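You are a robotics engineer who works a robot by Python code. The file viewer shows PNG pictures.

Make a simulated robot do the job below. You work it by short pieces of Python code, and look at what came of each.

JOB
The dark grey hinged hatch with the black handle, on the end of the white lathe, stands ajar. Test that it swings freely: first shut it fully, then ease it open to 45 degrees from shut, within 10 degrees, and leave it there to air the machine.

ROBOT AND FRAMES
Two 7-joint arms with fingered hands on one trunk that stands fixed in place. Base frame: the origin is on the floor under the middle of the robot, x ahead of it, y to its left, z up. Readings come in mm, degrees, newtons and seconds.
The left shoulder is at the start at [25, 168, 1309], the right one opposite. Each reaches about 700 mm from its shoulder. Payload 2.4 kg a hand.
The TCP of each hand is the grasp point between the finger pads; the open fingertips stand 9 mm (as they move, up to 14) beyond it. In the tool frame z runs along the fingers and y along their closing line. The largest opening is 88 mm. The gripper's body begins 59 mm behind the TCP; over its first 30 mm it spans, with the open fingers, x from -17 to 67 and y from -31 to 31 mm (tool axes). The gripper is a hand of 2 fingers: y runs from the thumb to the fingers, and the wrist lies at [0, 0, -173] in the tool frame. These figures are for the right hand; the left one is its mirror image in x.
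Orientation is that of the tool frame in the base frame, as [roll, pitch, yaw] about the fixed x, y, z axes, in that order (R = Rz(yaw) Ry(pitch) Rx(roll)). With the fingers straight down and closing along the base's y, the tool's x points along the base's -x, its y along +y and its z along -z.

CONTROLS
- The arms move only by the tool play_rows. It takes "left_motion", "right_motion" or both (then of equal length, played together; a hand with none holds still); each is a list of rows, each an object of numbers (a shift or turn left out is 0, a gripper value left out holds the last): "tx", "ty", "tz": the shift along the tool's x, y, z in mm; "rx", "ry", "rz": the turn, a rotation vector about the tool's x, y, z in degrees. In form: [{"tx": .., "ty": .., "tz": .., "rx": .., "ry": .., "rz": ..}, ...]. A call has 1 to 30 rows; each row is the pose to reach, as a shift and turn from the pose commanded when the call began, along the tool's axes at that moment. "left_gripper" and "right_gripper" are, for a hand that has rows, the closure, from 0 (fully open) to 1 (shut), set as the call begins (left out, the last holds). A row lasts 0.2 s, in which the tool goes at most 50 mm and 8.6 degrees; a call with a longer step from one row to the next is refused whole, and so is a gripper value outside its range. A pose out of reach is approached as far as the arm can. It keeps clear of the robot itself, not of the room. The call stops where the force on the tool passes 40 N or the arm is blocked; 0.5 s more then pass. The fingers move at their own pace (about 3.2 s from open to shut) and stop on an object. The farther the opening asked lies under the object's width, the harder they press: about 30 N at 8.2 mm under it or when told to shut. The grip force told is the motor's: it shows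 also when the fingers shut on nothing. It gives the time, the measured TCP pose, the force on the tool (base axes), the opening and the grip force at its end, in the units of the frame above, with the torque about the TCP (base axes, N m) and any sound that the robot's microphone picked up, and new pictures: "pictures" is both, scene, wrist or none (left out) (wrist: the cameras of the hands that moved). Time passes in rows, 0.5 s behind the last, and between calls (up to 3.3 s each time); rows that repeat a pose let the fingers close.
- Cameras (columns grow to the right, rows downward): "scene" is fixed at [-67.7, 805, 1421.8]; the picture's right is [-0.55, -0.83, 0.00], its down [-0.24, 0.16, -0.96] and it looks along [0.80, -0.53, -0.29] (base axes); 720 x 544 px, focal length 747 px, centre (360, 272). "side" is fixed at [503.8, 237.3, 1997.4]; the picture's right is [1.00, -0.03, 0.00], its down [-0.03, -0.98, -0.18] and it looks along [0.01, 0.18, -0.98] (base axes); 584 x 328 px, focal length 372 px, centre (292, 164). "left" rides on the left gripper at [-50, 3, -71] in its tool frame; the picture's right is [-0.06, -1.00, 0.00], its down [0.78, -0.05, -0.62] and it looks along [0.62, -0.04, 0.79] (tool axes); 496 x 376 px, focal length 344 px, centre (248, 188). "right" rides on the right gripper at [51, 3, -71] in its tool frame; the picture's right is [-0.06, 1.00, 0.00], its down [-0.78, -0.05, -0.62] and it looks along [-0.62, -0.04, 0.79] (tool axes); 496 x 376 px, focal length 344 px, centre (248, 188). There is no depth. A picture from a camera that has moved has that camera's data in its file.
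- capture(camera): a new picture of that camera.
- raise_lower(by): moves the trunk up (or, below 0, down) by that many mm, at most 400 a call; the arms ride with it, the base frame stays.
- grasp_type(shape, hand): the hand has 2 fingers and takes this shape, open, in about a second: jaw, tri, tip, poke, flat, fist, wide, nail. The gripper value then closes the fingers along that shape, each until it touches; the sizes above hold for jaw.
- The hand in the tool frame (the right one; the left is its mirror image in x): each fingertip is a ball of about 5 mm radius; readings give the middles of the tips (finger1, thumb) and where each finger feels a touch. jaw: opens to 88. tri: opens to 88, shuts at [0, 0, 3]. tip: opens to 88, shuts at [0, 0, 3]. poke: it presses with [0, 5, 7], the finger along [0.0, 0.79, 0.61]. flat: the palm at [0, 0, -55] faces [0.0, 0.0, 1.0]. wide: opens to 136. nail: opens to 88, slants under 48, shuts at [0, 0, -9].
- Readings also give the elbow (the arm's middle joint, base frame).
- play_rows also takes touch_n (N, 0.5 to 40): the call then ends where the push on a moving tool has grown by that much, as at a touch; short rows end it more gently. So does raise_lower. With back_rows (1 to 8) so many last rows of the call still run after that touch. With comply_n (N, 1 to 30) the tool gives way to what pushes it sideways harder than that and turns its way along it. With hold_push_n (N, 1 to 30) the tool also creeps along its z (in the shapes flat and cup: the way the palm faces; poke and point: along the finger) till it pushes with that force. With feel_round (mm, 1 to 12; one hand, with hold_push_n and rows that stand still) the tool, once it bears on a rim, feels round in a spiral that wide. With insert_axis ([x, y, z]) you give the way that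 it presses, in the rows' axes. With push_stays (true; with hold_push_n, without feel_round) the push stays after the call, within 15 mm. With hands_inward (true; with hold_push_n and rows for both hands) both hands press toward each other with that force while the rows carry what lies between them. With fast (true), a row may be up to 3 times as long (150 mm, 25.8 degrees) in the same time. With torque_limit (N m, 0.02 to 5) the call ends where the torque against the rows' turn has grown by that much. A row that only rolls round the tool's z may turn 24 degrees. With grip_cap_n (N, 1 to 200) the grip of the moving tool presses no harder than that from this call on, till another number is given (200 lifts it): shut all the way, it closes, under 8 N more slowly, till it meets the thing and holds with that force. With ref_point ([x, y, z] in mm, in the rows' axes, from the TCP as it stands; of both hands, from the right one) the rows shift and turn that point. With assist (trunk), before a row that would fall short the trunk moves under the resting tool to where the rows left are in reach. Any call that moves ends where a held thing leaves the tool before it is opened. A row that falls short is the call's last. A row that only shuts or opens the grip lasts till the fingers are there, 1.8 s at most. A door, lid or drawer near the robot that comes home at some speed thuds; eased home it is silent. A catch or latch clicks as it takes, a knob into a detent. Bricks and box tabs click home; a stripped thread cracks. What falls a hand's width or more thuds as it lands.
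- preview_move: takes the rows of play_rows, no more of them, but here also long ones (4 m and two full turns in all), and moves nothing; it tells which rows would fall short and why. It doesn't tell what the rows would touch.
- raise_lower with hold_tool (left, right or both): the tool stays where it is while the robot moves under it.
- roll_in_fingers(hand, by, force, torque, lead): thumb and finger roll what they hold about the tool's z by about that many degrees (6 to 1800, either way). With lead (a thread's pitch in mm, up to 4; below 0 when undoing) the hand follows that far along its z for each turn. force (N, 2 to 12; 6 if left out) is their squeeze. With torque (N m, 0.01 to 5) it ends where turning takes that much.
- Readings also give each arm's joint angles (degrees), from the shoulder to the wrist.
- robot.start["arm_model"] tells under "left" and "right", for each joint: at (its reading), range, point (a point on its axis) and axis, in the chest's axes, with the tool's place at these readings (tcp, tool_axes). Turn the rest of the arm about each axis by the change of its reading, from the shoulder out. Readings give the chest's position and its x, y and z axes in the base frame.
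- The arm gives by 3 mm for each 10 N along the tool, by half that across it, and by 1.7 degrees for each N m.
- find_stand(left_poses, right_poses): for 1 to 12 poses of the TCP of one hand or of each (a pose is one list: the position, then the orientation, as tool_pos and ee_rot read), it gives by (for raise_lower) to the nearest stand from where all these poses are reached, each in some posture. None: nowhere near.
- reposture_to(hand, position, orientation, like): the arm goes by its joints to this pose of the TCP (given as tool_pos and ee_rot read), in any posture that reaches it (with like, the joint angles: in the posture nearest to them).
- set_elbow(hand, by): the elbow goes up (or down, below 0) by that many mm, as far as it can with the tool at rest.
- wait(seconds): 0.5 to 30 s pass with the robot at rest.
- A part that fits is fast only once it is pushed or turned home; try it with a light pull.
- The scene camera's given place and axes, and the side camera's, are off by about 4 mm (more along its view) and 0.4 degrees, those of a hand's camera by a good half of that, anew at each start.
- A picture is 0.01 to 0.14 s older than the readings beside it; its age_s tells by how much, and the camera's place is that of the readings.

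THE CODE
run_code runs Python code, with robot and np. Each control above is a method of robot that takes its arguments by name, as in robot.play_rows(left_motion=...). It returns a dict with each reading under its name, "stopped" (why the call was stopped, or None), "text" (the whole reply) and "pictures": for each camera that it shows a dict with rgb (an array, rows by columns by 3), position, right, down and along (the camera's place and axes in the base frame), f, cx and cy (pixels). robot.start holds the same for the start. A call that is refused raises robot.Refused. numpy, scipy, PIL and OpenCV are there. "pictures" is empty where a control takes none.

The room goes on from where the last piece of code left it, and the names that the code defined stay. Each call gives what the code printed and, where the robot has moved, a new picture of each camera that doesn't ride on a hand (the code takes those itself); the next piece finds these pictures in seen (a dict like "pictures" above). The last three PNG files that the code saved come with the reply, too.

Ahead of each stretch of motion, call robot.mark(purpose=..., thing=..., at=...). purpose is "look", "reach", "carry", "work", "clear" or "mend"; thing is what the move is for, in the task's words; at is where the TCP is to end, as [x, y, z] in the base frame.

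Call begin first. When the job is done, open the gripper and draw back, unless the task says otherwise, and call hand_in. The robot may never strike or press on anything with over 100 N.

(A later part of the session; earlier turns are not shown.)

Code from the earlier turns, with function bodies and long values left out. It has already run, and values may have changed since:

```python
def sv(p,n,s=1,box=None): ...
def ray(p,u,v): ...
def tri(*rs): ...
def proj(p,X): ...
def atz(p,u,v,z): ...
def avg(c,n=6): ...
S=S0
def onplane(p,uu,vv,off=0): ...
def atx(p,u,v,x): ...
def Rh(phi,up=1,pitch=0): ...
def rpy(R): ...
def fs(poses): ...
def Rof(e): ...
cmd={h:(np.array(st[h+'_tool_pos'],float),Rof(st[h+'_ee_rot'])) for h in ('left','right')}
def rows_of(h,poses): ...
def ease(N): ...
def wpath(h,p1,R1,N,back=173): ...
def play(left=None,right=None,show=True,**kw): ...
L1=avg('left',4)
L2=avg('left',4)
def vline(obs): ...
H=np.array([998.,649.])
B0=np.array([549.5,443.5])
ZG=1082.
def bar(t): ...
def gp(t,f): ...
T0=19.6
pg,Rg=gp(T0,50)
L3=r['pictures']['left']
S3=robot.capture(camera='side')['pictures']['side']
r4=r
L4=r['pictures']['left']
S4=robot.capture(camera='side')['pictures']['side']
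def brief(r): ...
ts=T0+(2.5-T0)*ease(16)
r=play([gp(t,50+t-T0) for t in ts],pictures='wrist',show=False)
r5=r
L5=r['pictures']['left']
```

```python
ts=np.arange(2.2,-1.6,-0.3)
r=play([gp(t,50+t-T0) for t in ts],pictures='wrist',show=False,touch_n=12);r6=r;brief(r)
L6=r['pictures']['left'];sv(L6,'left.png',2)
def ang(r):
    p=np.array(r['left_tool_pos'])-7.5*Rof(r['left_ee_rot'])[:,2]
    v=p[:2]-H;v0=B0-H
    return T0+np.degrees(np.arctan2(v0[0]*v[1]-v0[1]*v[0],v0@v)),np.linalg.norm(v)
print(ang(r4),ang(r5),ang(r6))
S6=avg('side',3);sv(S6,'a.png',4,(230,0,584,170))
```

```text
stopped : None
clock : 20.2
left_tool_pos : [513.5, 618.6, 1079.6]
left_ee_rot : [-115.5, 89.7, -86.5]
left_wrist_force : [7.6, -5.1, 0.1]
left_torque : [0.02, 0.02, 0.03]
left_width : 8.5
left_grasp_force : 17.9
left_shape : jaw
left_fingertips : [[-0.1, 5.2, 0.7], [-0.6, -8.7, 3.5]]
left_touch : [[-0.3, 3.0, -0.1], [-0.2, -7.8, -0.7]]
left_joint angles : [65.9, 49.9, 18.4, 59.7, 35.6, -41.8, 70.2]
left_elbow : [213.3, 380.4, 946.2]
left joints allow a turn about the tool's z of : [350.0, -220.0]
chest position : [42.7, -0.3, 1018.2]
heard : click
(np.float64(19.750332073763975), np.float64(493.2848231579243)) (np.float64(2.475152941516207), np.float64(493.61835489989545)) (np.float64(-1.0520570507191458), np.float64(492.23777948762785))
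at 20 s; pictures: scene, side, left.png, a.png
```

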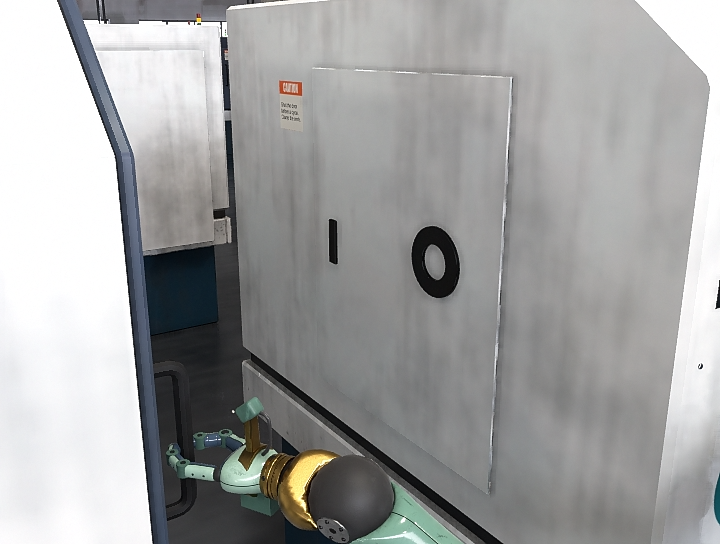

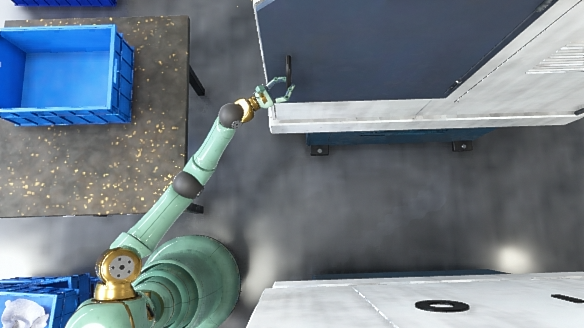

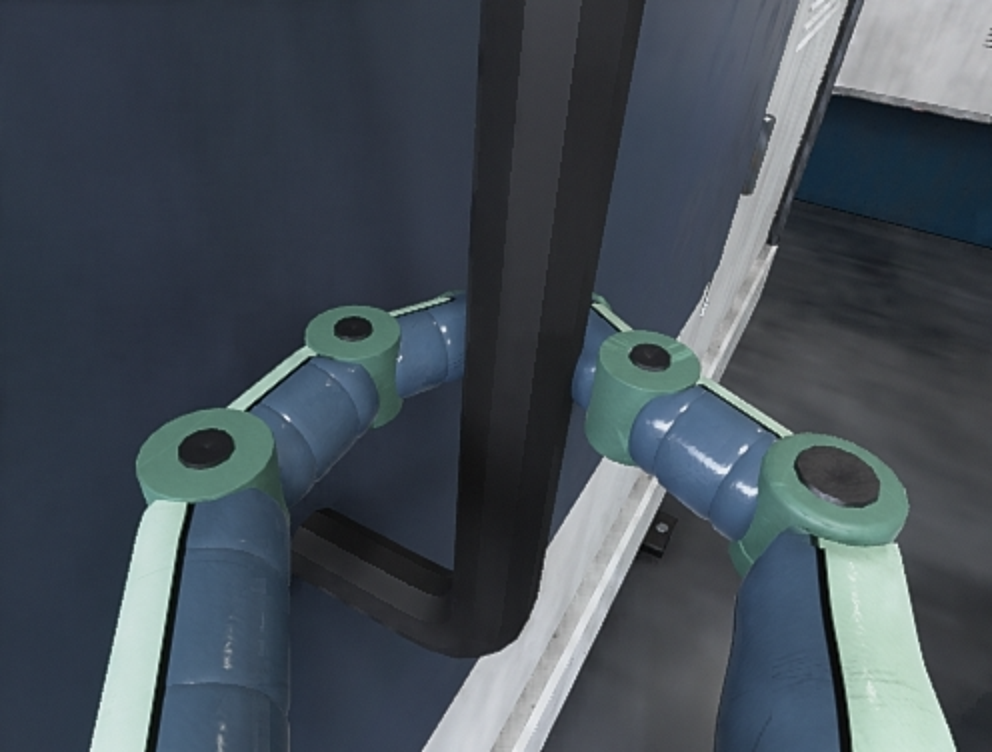

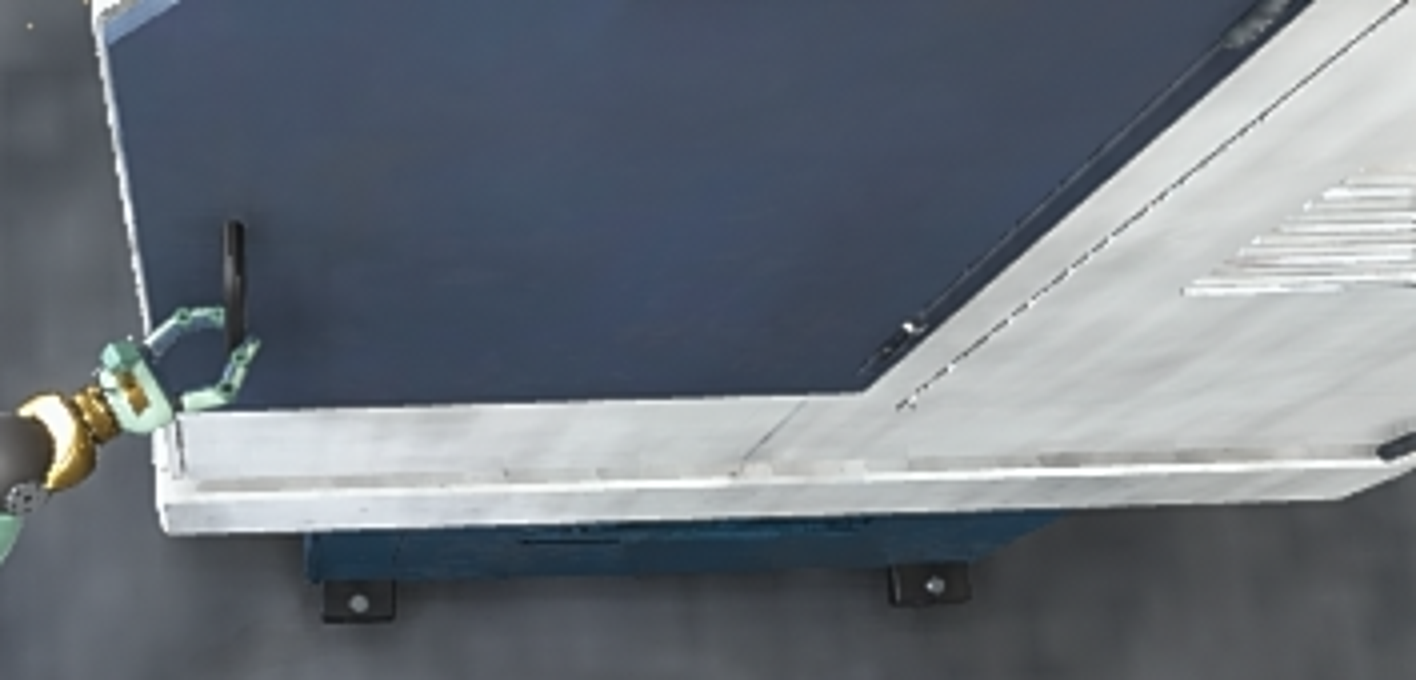

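```python
C6=avg('scene',3);sv(C6,'a.png',6,(50,60,200,220))
print(tri(ray(C6,134,152),ray(S6,257,11.5)))
print(atz(S6,257,11.5,1350.6),atz(S,276.5,105,1350.6))
sv(S6,'b.png',8,(235,0,335,120))
```

```text
(array([ 449.2,  650.8, 1352.2]), [2.6, 2.6])
[ 449.7  654.8 1350.6] [ 482.6  466.3 1350.6]
at 20 s; pictures: a.png, b.png
```

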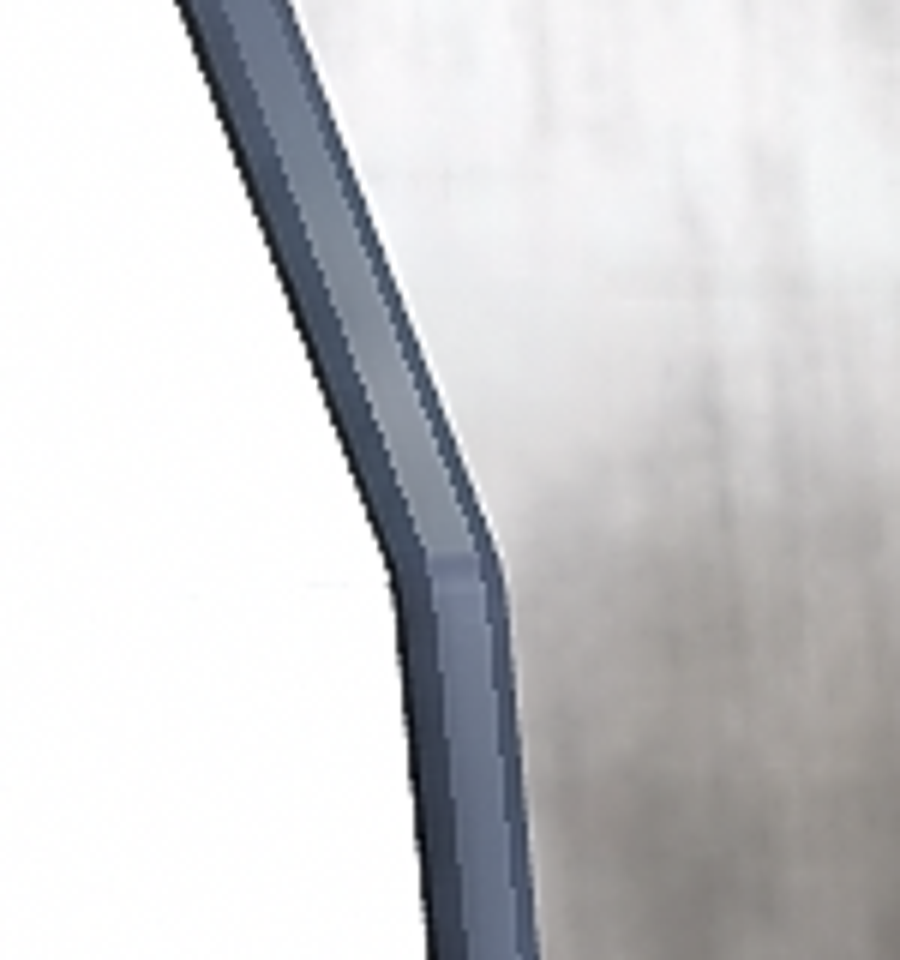

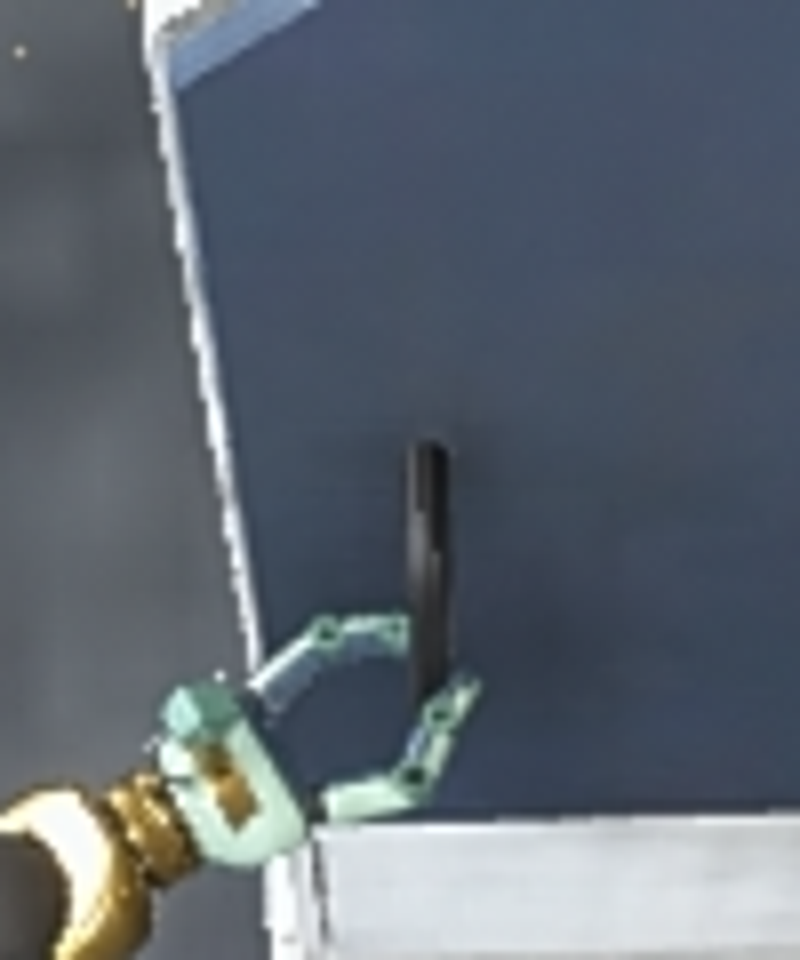

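```python
TE=44.3
ts=-1.4+(TE+1.4)*ease(30)**1.15
phi=lambda t:29+20.4*np.tanh((t+1.4)/20.4)
path=[gp(t,phi(t)) for t in ts]
pv=robot.preview_move(left_motion=rows_of('left',path))['text'];print(pv)
if pv.startswith('every row'):
    robot.mark(purpose='work',thing='hatch: ease it open to 45 degrees',at=[float(x) for x in path[-1][0]])
    r=play(path,pictures='wrist',show=False);r7=r;brief(r);print(ang(r7))
    L7=r['pictures']['left'];sv(L7,'left.png',2)
    S7=avg('side',3);sv(S7,'a.png',4,(230,60,500,280))
```

```text
every row is in reach
left fingertips at the last pose, as now bent (base frame): [[677.0, 283.0, 1081.0], [688.0, 275.0, 1081.0]]
stopped : None
clock : 26.8
left_tool_pos : [682.7, 286.1, 1080.6]
left_ee_rot : [-146.1, 89.7, -96.8]
left_wrist_force : [10.7, 13.2, -0.8]
left_torque : [0.03, 0.02, 0.06]
left_width : 4.6
left_grasp_force : 17.4
left_shape : jaw
left_fingertips : [[0.5, 3.6, 2.2], [0.3, -5.2, 2.5]]
left_touch : [[0.9, 5.0, -1.3], [0.2, -4.6, -2.4]]
left_joint angles : [88.8, 0.2, -6.4, 37.0, -64.3, -57.8, 148.1]
left_elbow : [328.1, 166.0, 998.2]
left joints allow a turn about the tool's z of : [330.0, -20.0]
chest position : [44.3, 2.3, 1016.6]
(np.float64(44.00217540705664), np.float64(488.23937236559055))
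at 27 s; pictures: scene, side, left.png, a.png
```

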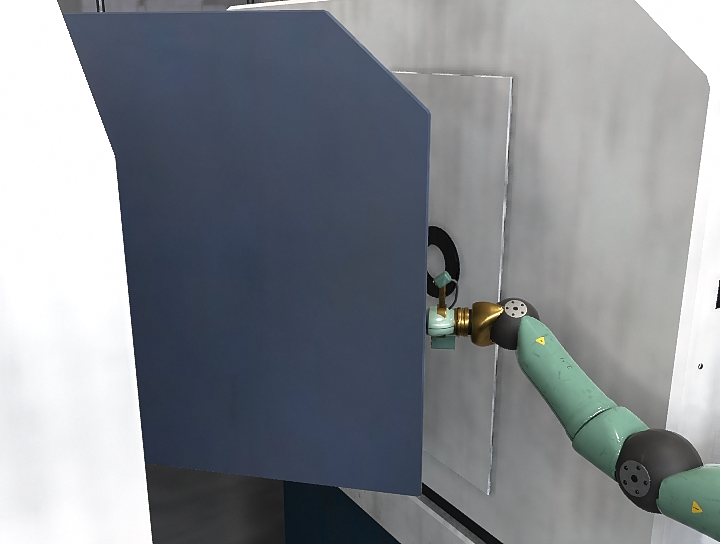

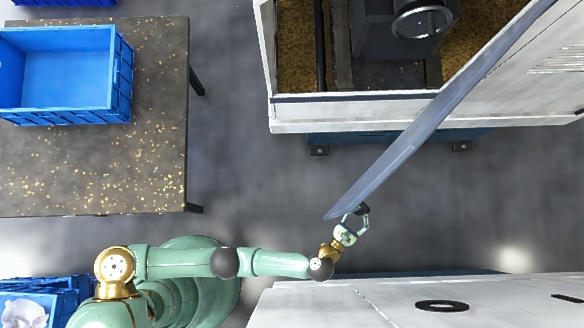

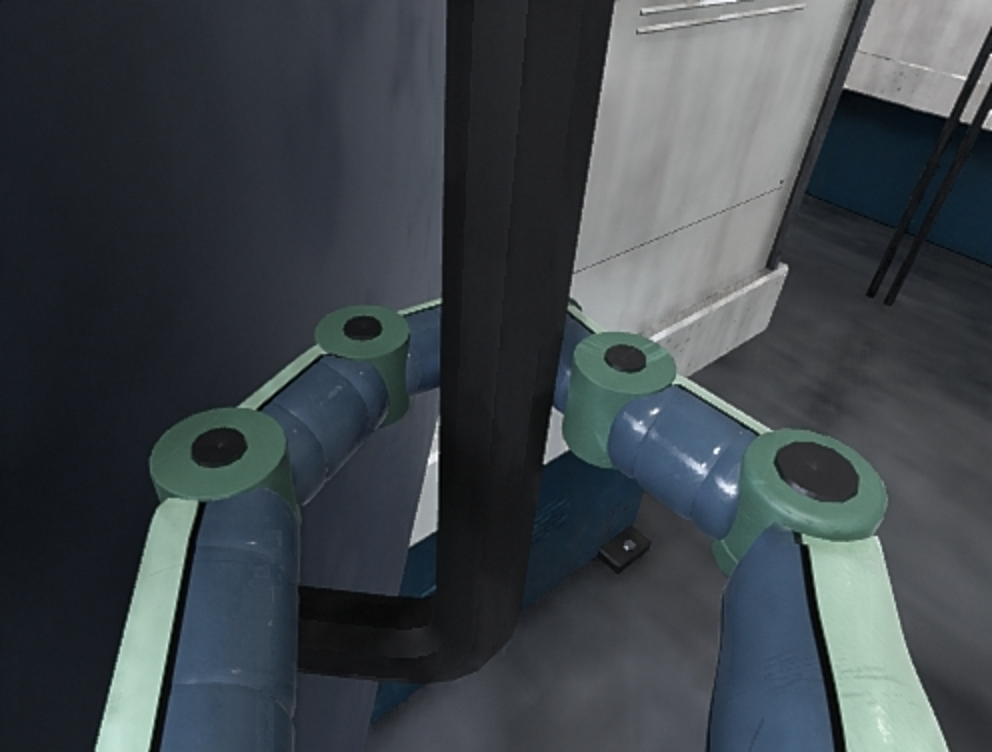

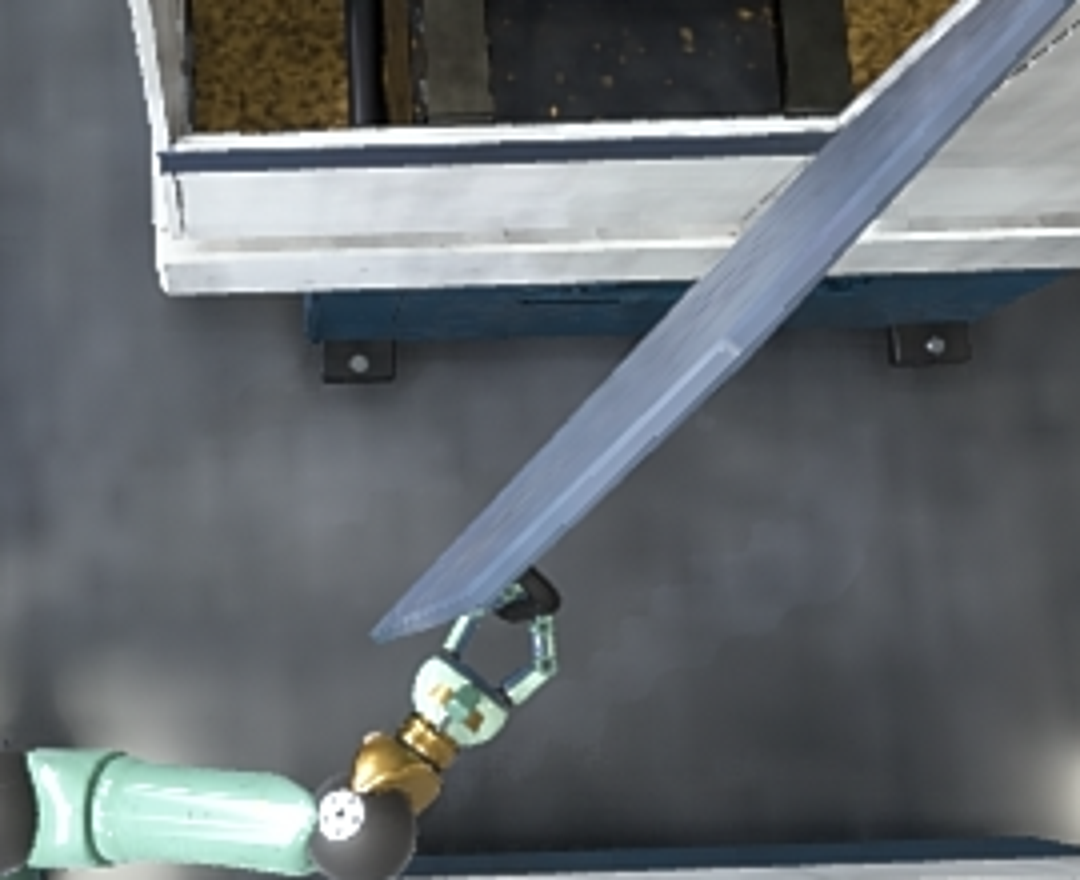

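```python
C7=avg('scene',3)
c7=tri(ray(C7,431,113),ray(S7,325,220.5));print(c7)
c6=np.array([449.2,650.8]);v=c7[0][:2]-H;v0=c6-H
print('angle from shut',np.degrees(np.arctan2(v0[0]*v[1]-v0[1]*v[0],v0@v)))
a_=atz(S7,415.5,148.5,1457);b_=atz(S7,498.5,60,1457);print(a_,b_,np.degrees(np.arctan2(*(b_-a_)[[1,0]])))
p0,Rc=cmd['left'];f0=phi(TE)
# retreat: bezier for the TCP, heading eases toward 12 deg
Pb=[p0,p0-95*Rc[:,2],np.array([590,195,ZG]),np.array([480,205,ZG])]
def bez(s): return (1-s)**3*Pb[0]+3*(1-s)**2*s*Pb[1]+3*(1-s)*s*s*Pb[2]+s**3*Pb[3]
out=[(bez(s),Rh(f0+(12-f0)*(1-(1-s)**2))) for s in ease(16)]
barxy=(np.array(r7['left_tool_pos'])-11*Rof(r7['left_ee_rot'])[:,2])[:2]
t=np.radians(44.3);ud=np.array([np.cos(t),np.sin(t)]);nd=np.array([np.sin(t),-np.cos(t)])
e0=barxy-44*nd-57*ud;print('edge',e0,'bar',barxy)
pts=[(18,3,6),(24,-14,7),(31,-35,8),(-18,3,6),(-24,-14,7),(-31,-35,8),(25,-65,7)]
for p,R in [(p0,Rc)]+out:
    dd=[];db=[]
    for y,z,rad in pts:
        q=(p+y*R[:,1]+z*R[:,2])[:2]
        s_=max(0,(q-e0)@ud);dd.append(np.linalg.norm(q-e0-s_*ud)-rad);db.append(np.linalg.norm(q-barxy)-rad-6.5)
    print(p.round(),'wrist',(p-173*R[:,2])[:2].round(),'door',round(min(dd)),'bar',round(min(db)))
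print(robot.preview_move(left_motion=rows_of('left',out))['text'])
```

```text
(array([ 571.5,  267.9, 1348.9]), [15.9, 15.9])
angle from shut 41.97037276227879
[ 691.5  354.4 1457. ] [ 833.6  491.3 1457. ] 43.93224529772391
edge [604.002174   269.44145559] bar [675.52693238 277.76064658]
[ 680.  279. 1082.] wrist [566. 148.] door 10 bar 4
[ 678.  277. 1082.] wrist [563. 148.] door 10 bar 3
[ 673.  271. 1082.] wrist [553. 146.] door 9 bar 3
[ 665.  262. 1082.] wrist [538. 144.] door 8 bar 9
[ 654.  251. 1082.] wrist [520. 142.] door 9 bar 20
[ 642.  239. 1082.] wrist [499. 142.] door 15 bar 34
[ 628.  228. 1082.] wrist [478. 143.] door 20 bar 50
[ 614.  219. 1082.] wrist [457. 145.] door 28 bar 66
[ 598.  211. 1082.] wrist [436. 149.] door 36 bar 82
[ 580.  206. 1082.] wrist [416. 153.] door 46 bar 99
[ 562.  203. 1082.] wrist [395. 157.] door 59 bar 116
[ 542.  202. 1082.] wrist [374. 161.] door 74 bar 134
[ 523.  202. 1082.] wrist [355. 164.] door 89 bar 151
[ 506.  203. 1082.] wrist [337. 166.] door 104 bar 167
[ 492.  204. 1082.] wrist [323. 168.] door 116 bar 180
[ 483.  205. 1082.] wrist [314. 169.] door 124 bar 188
[ 480.  205. 1082.] wrist [311. 169.] door 127 bar 191
every row is in reach
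left fingertips at the last pose, as now bent (base frame): [[481.0, 210.0, 1081.0], [483.0, 201.0, 1081.0]]
at 27 s; pictures: scene, side
```

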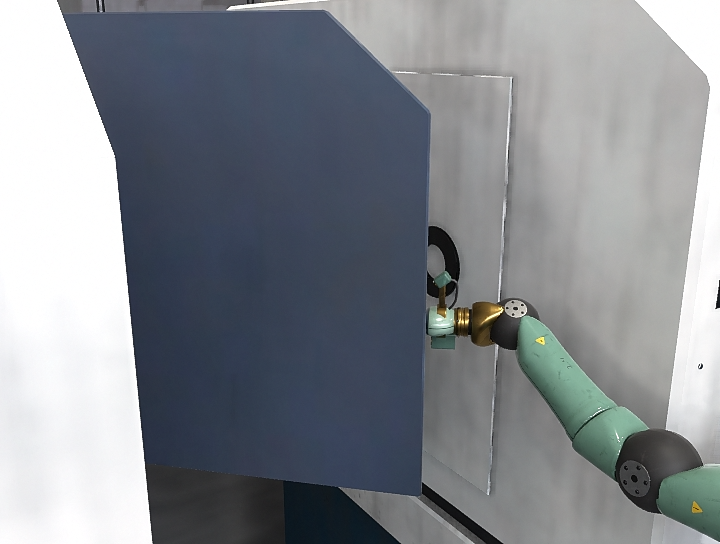

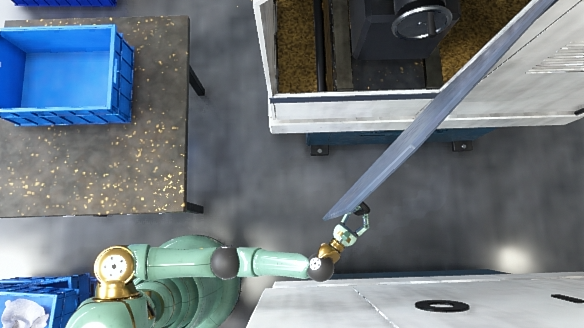

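```python
robot.mark(purpose='clear',thing='black handle of the hatch',at=[480.,205.,ZG])
r=play([cmd['left']],left_gripper=0.67,pictures='wrist',show=False);r8=r;brief(r)
L8=r['pictures']['left'];sv(L8,'left.png',2)
```

```text
stopped : None
clock : 29.3
left_tool_pos : [683.0, 291.8, 1079.2]
left_ee_rot : [-157.1, 89.8, -107.8]
left_wrist_force : [-1.0, -0.4, 0.1]
left_mean force : [0.74, 1.09, 0.21]
left_torque : [0.0, 0.01, -0.02]
left_width : 32.4
left_grasp_force : 0.0
left_shape : jaw
left_fingertips : [[0.8, 21.8, 3.9], [0.7, -21.9, 3.2]]
left_joint angles : [89.5, 1.0, -6.3, 35.0, -64.3, -56.7, 149.0]
left_elbow : [328.1, 168.4, 998.4]
left joints allow a turn about the tool's z of : [330.0, -20.0]
chest position : [41.9, -1.2, 1018.9]
at 29 s; pictures: scene, side, left.png
```

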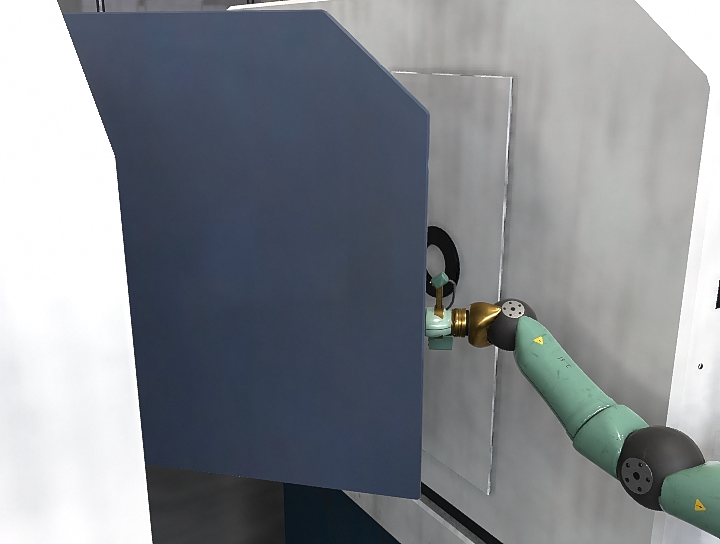

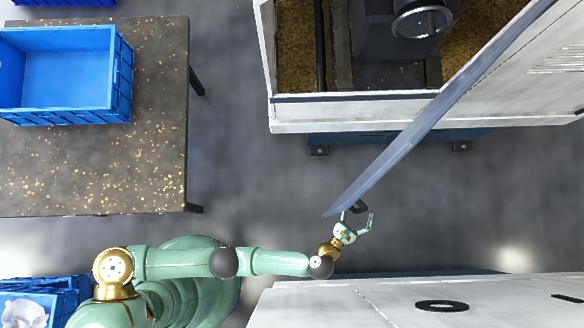

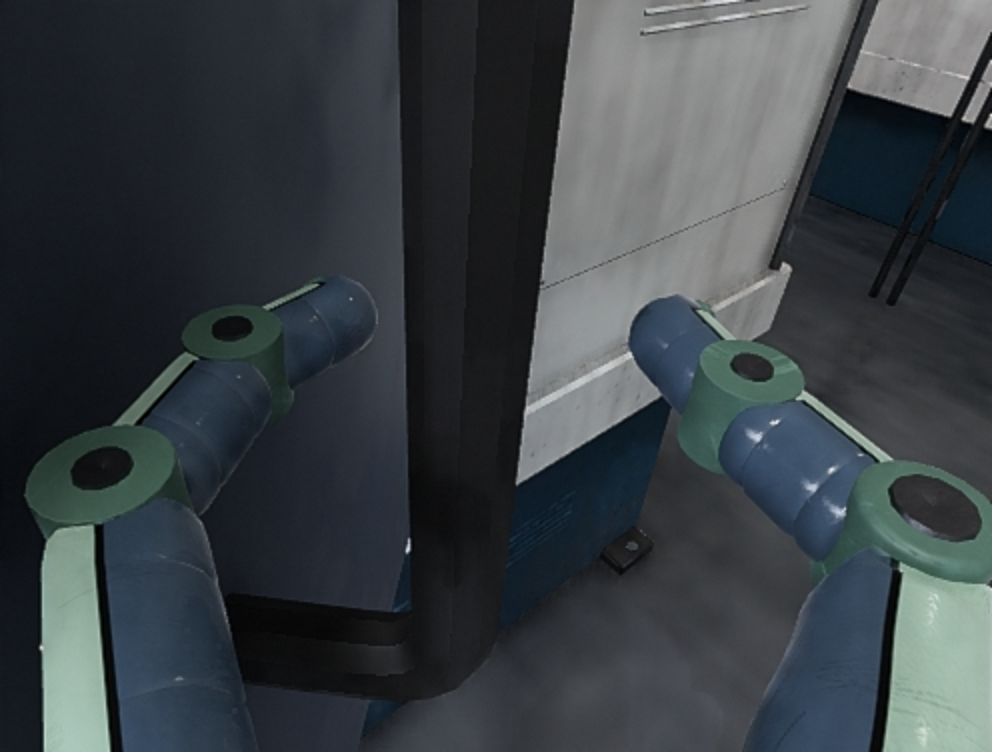

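```python
rr=robot.capture(camera='left');L9=rr['pictures']['left'];sv(L9,'left.png',2);print(rr.get('clock'),rr.get('left_tool_pos'),L9['position'],L8['position'])
print(robot.preview_move(left_motion=[{'tx':0}])['text'])
p0=np.array(r8['left_tool_pos'],float);Rc=Rof(r8['left_ee_rot']);cmd['left']=(p0,Rc)
f0=np.degrees(np.arctan2(Rc[1,2],Rc[0,2]));print(f0)
Pb=[p0,p0-100*Rc[:,2],np.array([590,200,p0[2]]),np.array([480,205,p0[2]])]
out=[(bez(s),Rh(f0+(12-f0)*(1-(1-s)**1.5))) for s in ease(16)]
barxy=(p0-14*Rc[:,2]+4*Rc[:,1])[:2]
t=np.radians(43.5);ud=np.array([np.cos(t),np.sin(t)]);nd=np.array([np.sin(t),-np.cos(t)])
e0=barxy-44*nd-57*ud;print('edge',e0,'bar',barxy)
pts=[(22,3,6),(28,-14,7),(32,-35,8),(-22,3,6),(-28,-14,7),(-32,-35,8),(25,-65,7)]
for p,R in [(p0,Rc)]+out:
    dd=[];db=[]
    for y,z,rad in pts:
        q=(p+y*R[:,1]+z*R[:,2])[:2]
        s_=max(0,(q-e0)@ud);dd.append(np.linalg.norm(q-e0-s_*ud)-rad);db.append(np.linalg.norm(q-barxy)-rad-6.5)
    print(p.round(),'wrist',(p-173*R[:,2])[:2].round(),'door',round(min(dd)),'bar',round(min(db)))
print(robot.preview_move(left_motion=rows_of('left',out))['text'])
```

```text
None None [ 635.6  237.9 1131.3] [ 635.6  237.9 1131.3]
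every row is in reach
left fingertips at the last pose, as now bent (base frame): [[666.0, 297.0, 1081.0], [698.0, 267.0, 1082.0]]
49.29987487497471
edge [599.20416564 276.4748402 ] bar [670.83810612 283.79457869]
[ 683.  292. 1079.] wrist [570. 161.] door 10 bar 10
[ 681.  290. 1079.] wrist [567. 160.] door 10 bar 10
[ 676.  283. 1079.] wrist [558. 156.] door 10 bar 7
[ 667.  274. 1079.] wrist [544. 152.] door 9 bar 6
[ 656.  262. 1079.] wrist [527. 148.] door 9 bar 14
[ 644.  250. 1079.] wrist [507. 144.] door 14 bar 28
[ 630.  238. 1079.] wrist [485. 142.] door 17 bar 45
[ 615.  227. 1079.] wrist [464. 142.] door 24 bar 61
[ 598.  218. 1079.] wrist [442. 144.] door 32 bar 78
[ 581.  212. 1079.] wrist [420. 148.] door 43 bar 96
[ 562.  208. 1079.] wrist [398. 153.] door 57 bar 113
[ 542.  205. 1079.] wrist [376. 158.] door 72 bar 131
[ 523.  204. 1079.] wrist [356. 162.] door 87 bar 148
[ 506.  204. 1079.] wrist [338. 166.] door 101 bar 164
[ 492.  205. 1079.] wrist [323. 168.] door 114 bar 177
[ 483.  205. 1079.] wrist [314. 169.] door 122 bar 185
[ 480.  205. 1079.] wrist [311. 169.] door 125 bar 188
every row is in reach
left fingertips at the last pose, as now bent (base frame): [[476.0, 216.0, 1081.0], [483.0, 173.0, 1080.0]]
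at 29 s; pictures: scene, side, left.png
```

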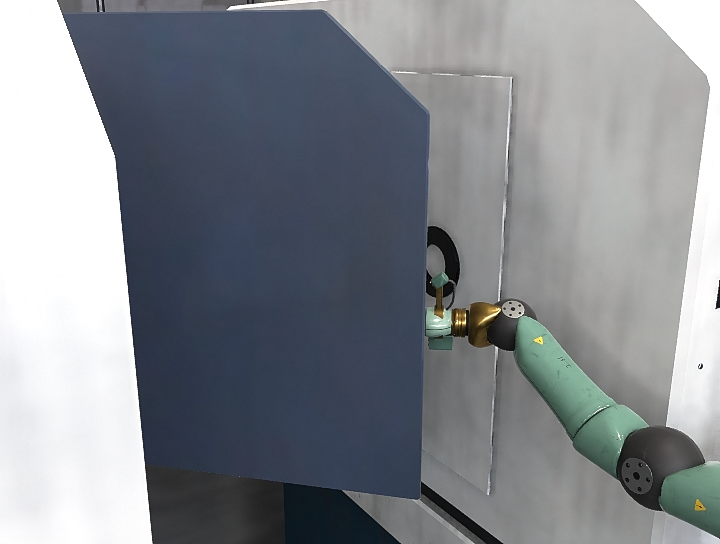

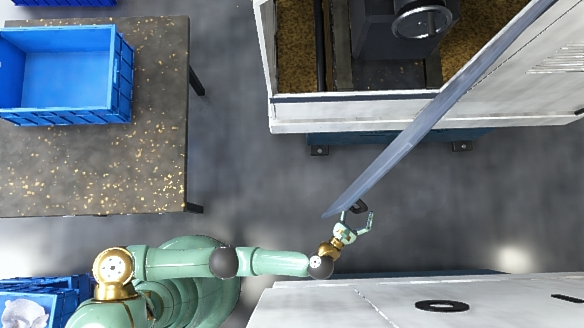

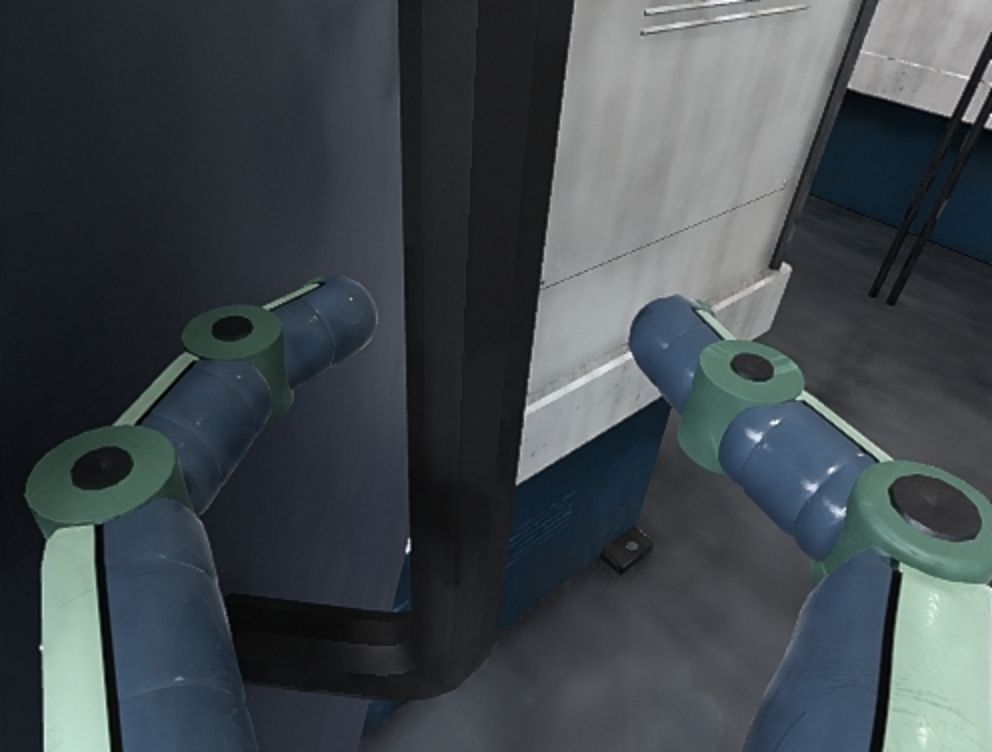

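```python
Pb=[p0,p0-95*Rc[:,2]+3*Rc[:,1],np.array([590,207,p0[2]]),np.array([470,212,p0[2]])]
out=[(bez(s),Rh(f0+(14-f0)*(1-(1-s)**1.5))) for s in ease(16)]
robot.mark(purpose='clear',thing='black handle of the hatch',at=[470.,208.,1080.])
r=play(out,pictures='wrist',show=False);r9=r;brief(r)
L10=r['pictures']['left'];sv(L10,'left.png',2)
S9=avg('side',4);C9=avg('scene',3);sv(S9,'a.png',4,(290,0,584,240))
```

```text
stopped : None
clock : 33.0
left_tool_pos : [465.9, 198.7, 1081.6]
left_ee_rot : [57.3, 89.8, 71.1]
left_wrist_force : [0.5, -0.6, -0.5]
left_torque : [0.02, 0.0, 0.01]
left_width : 29.1
left_grasp_force : 0.2
left_shape : jaw
left_fingertips : [[-0.1, 20.0, 4.1], [0.0, -19.6, 3.1]]
left_joint angles : [50.7, -1.0, -1.9, 136.1, -15.8, -88.0, 90.8]
left_elbow : [254.5, 165.8, 834.1]
left joints allow a turn about the tool's z of : [360.0, -100.0]
chest position : [42.1, -0.8, 1018.5]
at 33 s; pictures: scene, side, left.png, a.png
```

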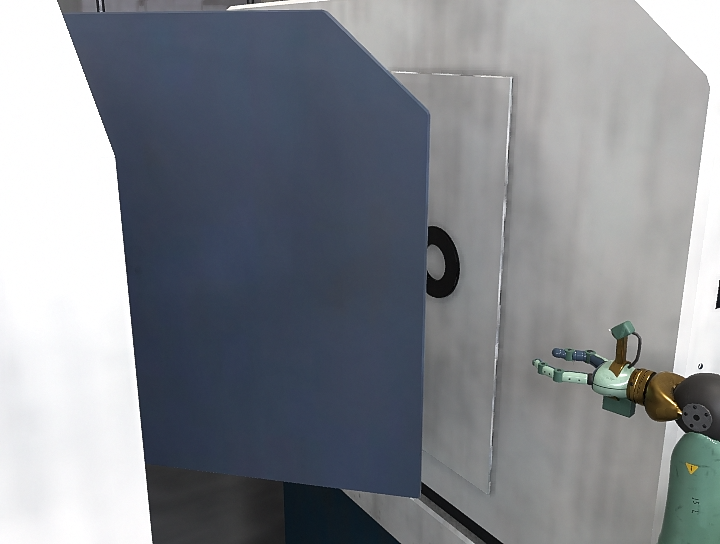

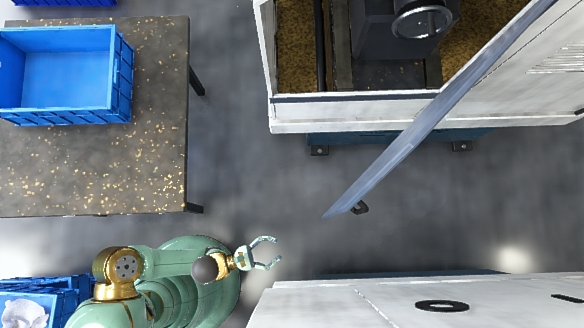

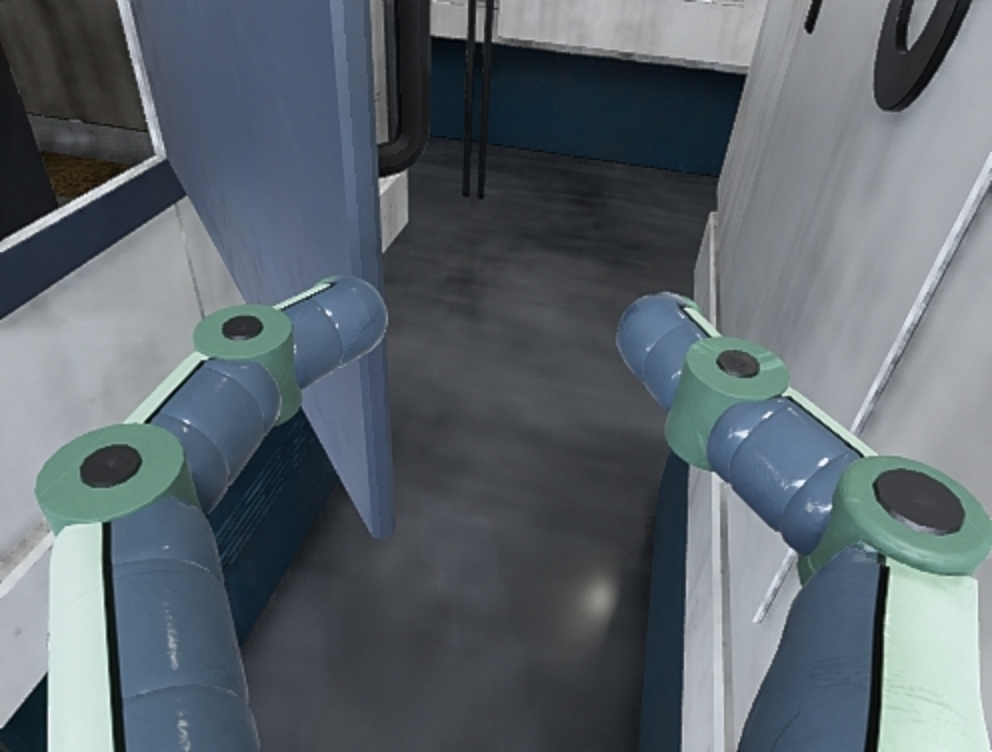

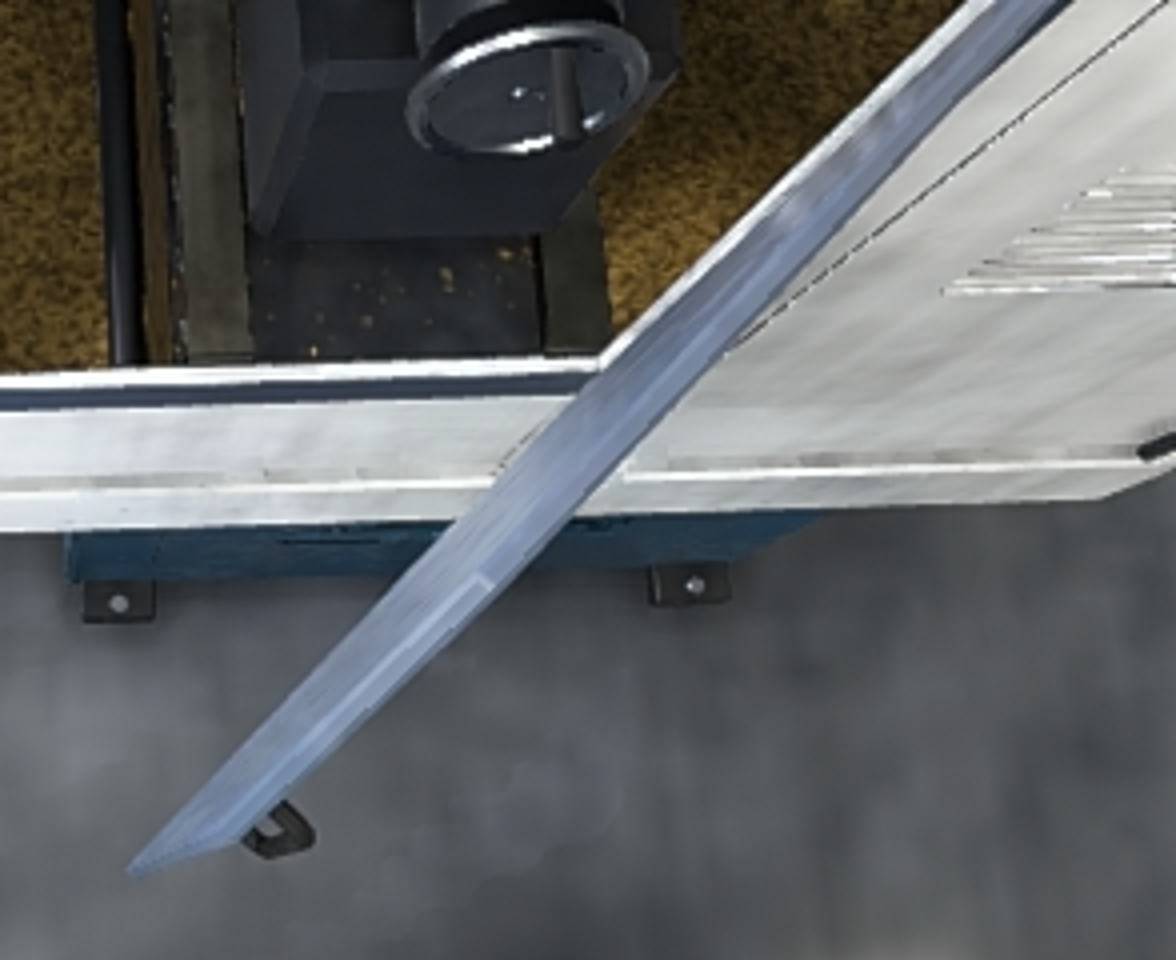

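```python
c=tri(ray(C9,430,113),ray(S9,349,211));print(c)
v=c[0][:2]-H;v0=c6-H
print('angle from shut (corner)',np.degrees(np.arctan2(v0[0]*v[1]-v0[1]*v[0],v0@v)))
a_=atz(S9,414.5,148,1457);b_=atz(S9,526,29,1457);print('top edge',np.degrees(np.arctan2(*(b_-a_)[[1,0]])))
print(r9['right_tool_pos'],r9['right_wrist_force'])
```

```text
(array([ 602. ,  268.5, 1348.5]), [2.7, 2.7])
angle from shut (corner) 44.04437269637619
top edge 43.97804306748102
[252.6, -83.3, 920.8] [0.7, 0.3, 0.6]
at 33 s; pictures: none, as the robot has not moved
```

```python
r=play([cmd['left']],left_gripper=0.0,show=False);brief(r)
```

```text
stopped : None
clock : 33.9
left_tool_pos : [466.0, 198.7, 1081.7]
left_ee_rot : [55.6, 89.7, 69.4]
left_wrist_force : [1.1, -0.2, -0.2]
left_mean force : [0.2, -0.02, -0.07]
left_torque : [0.01, -0.03, -0.01]
left_width : 86.7
left_grasp_force : 0.1
left_shape : jaw
left_fingertips : [[0.2, 49.2, 2.3], [0.1, -50.1, 2.3]]
left_joint angles : [50.7, -1.0, -1.9, 136.0, -15.8, -88.0, 90.8]
left_elbow : [254.5, 165.8, 834.1]
left joints allow a turn about the tool's z of : [360.0, -100.0]
chest position : [42.1, -0.8, 1018.5]
at 34 s; pictures: scene, side
```

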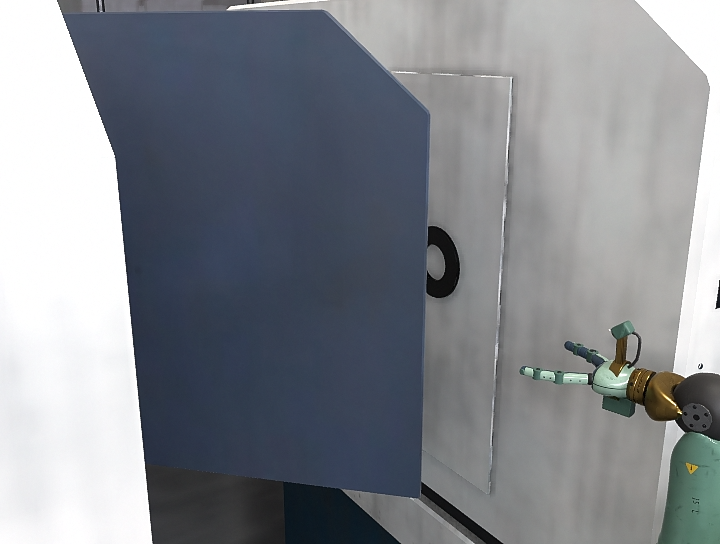

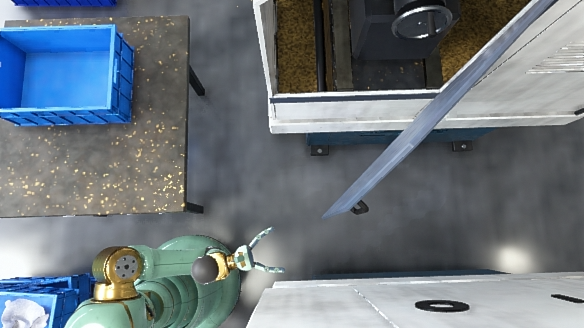

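Request:
hand_in()

```text
Handed in.
```

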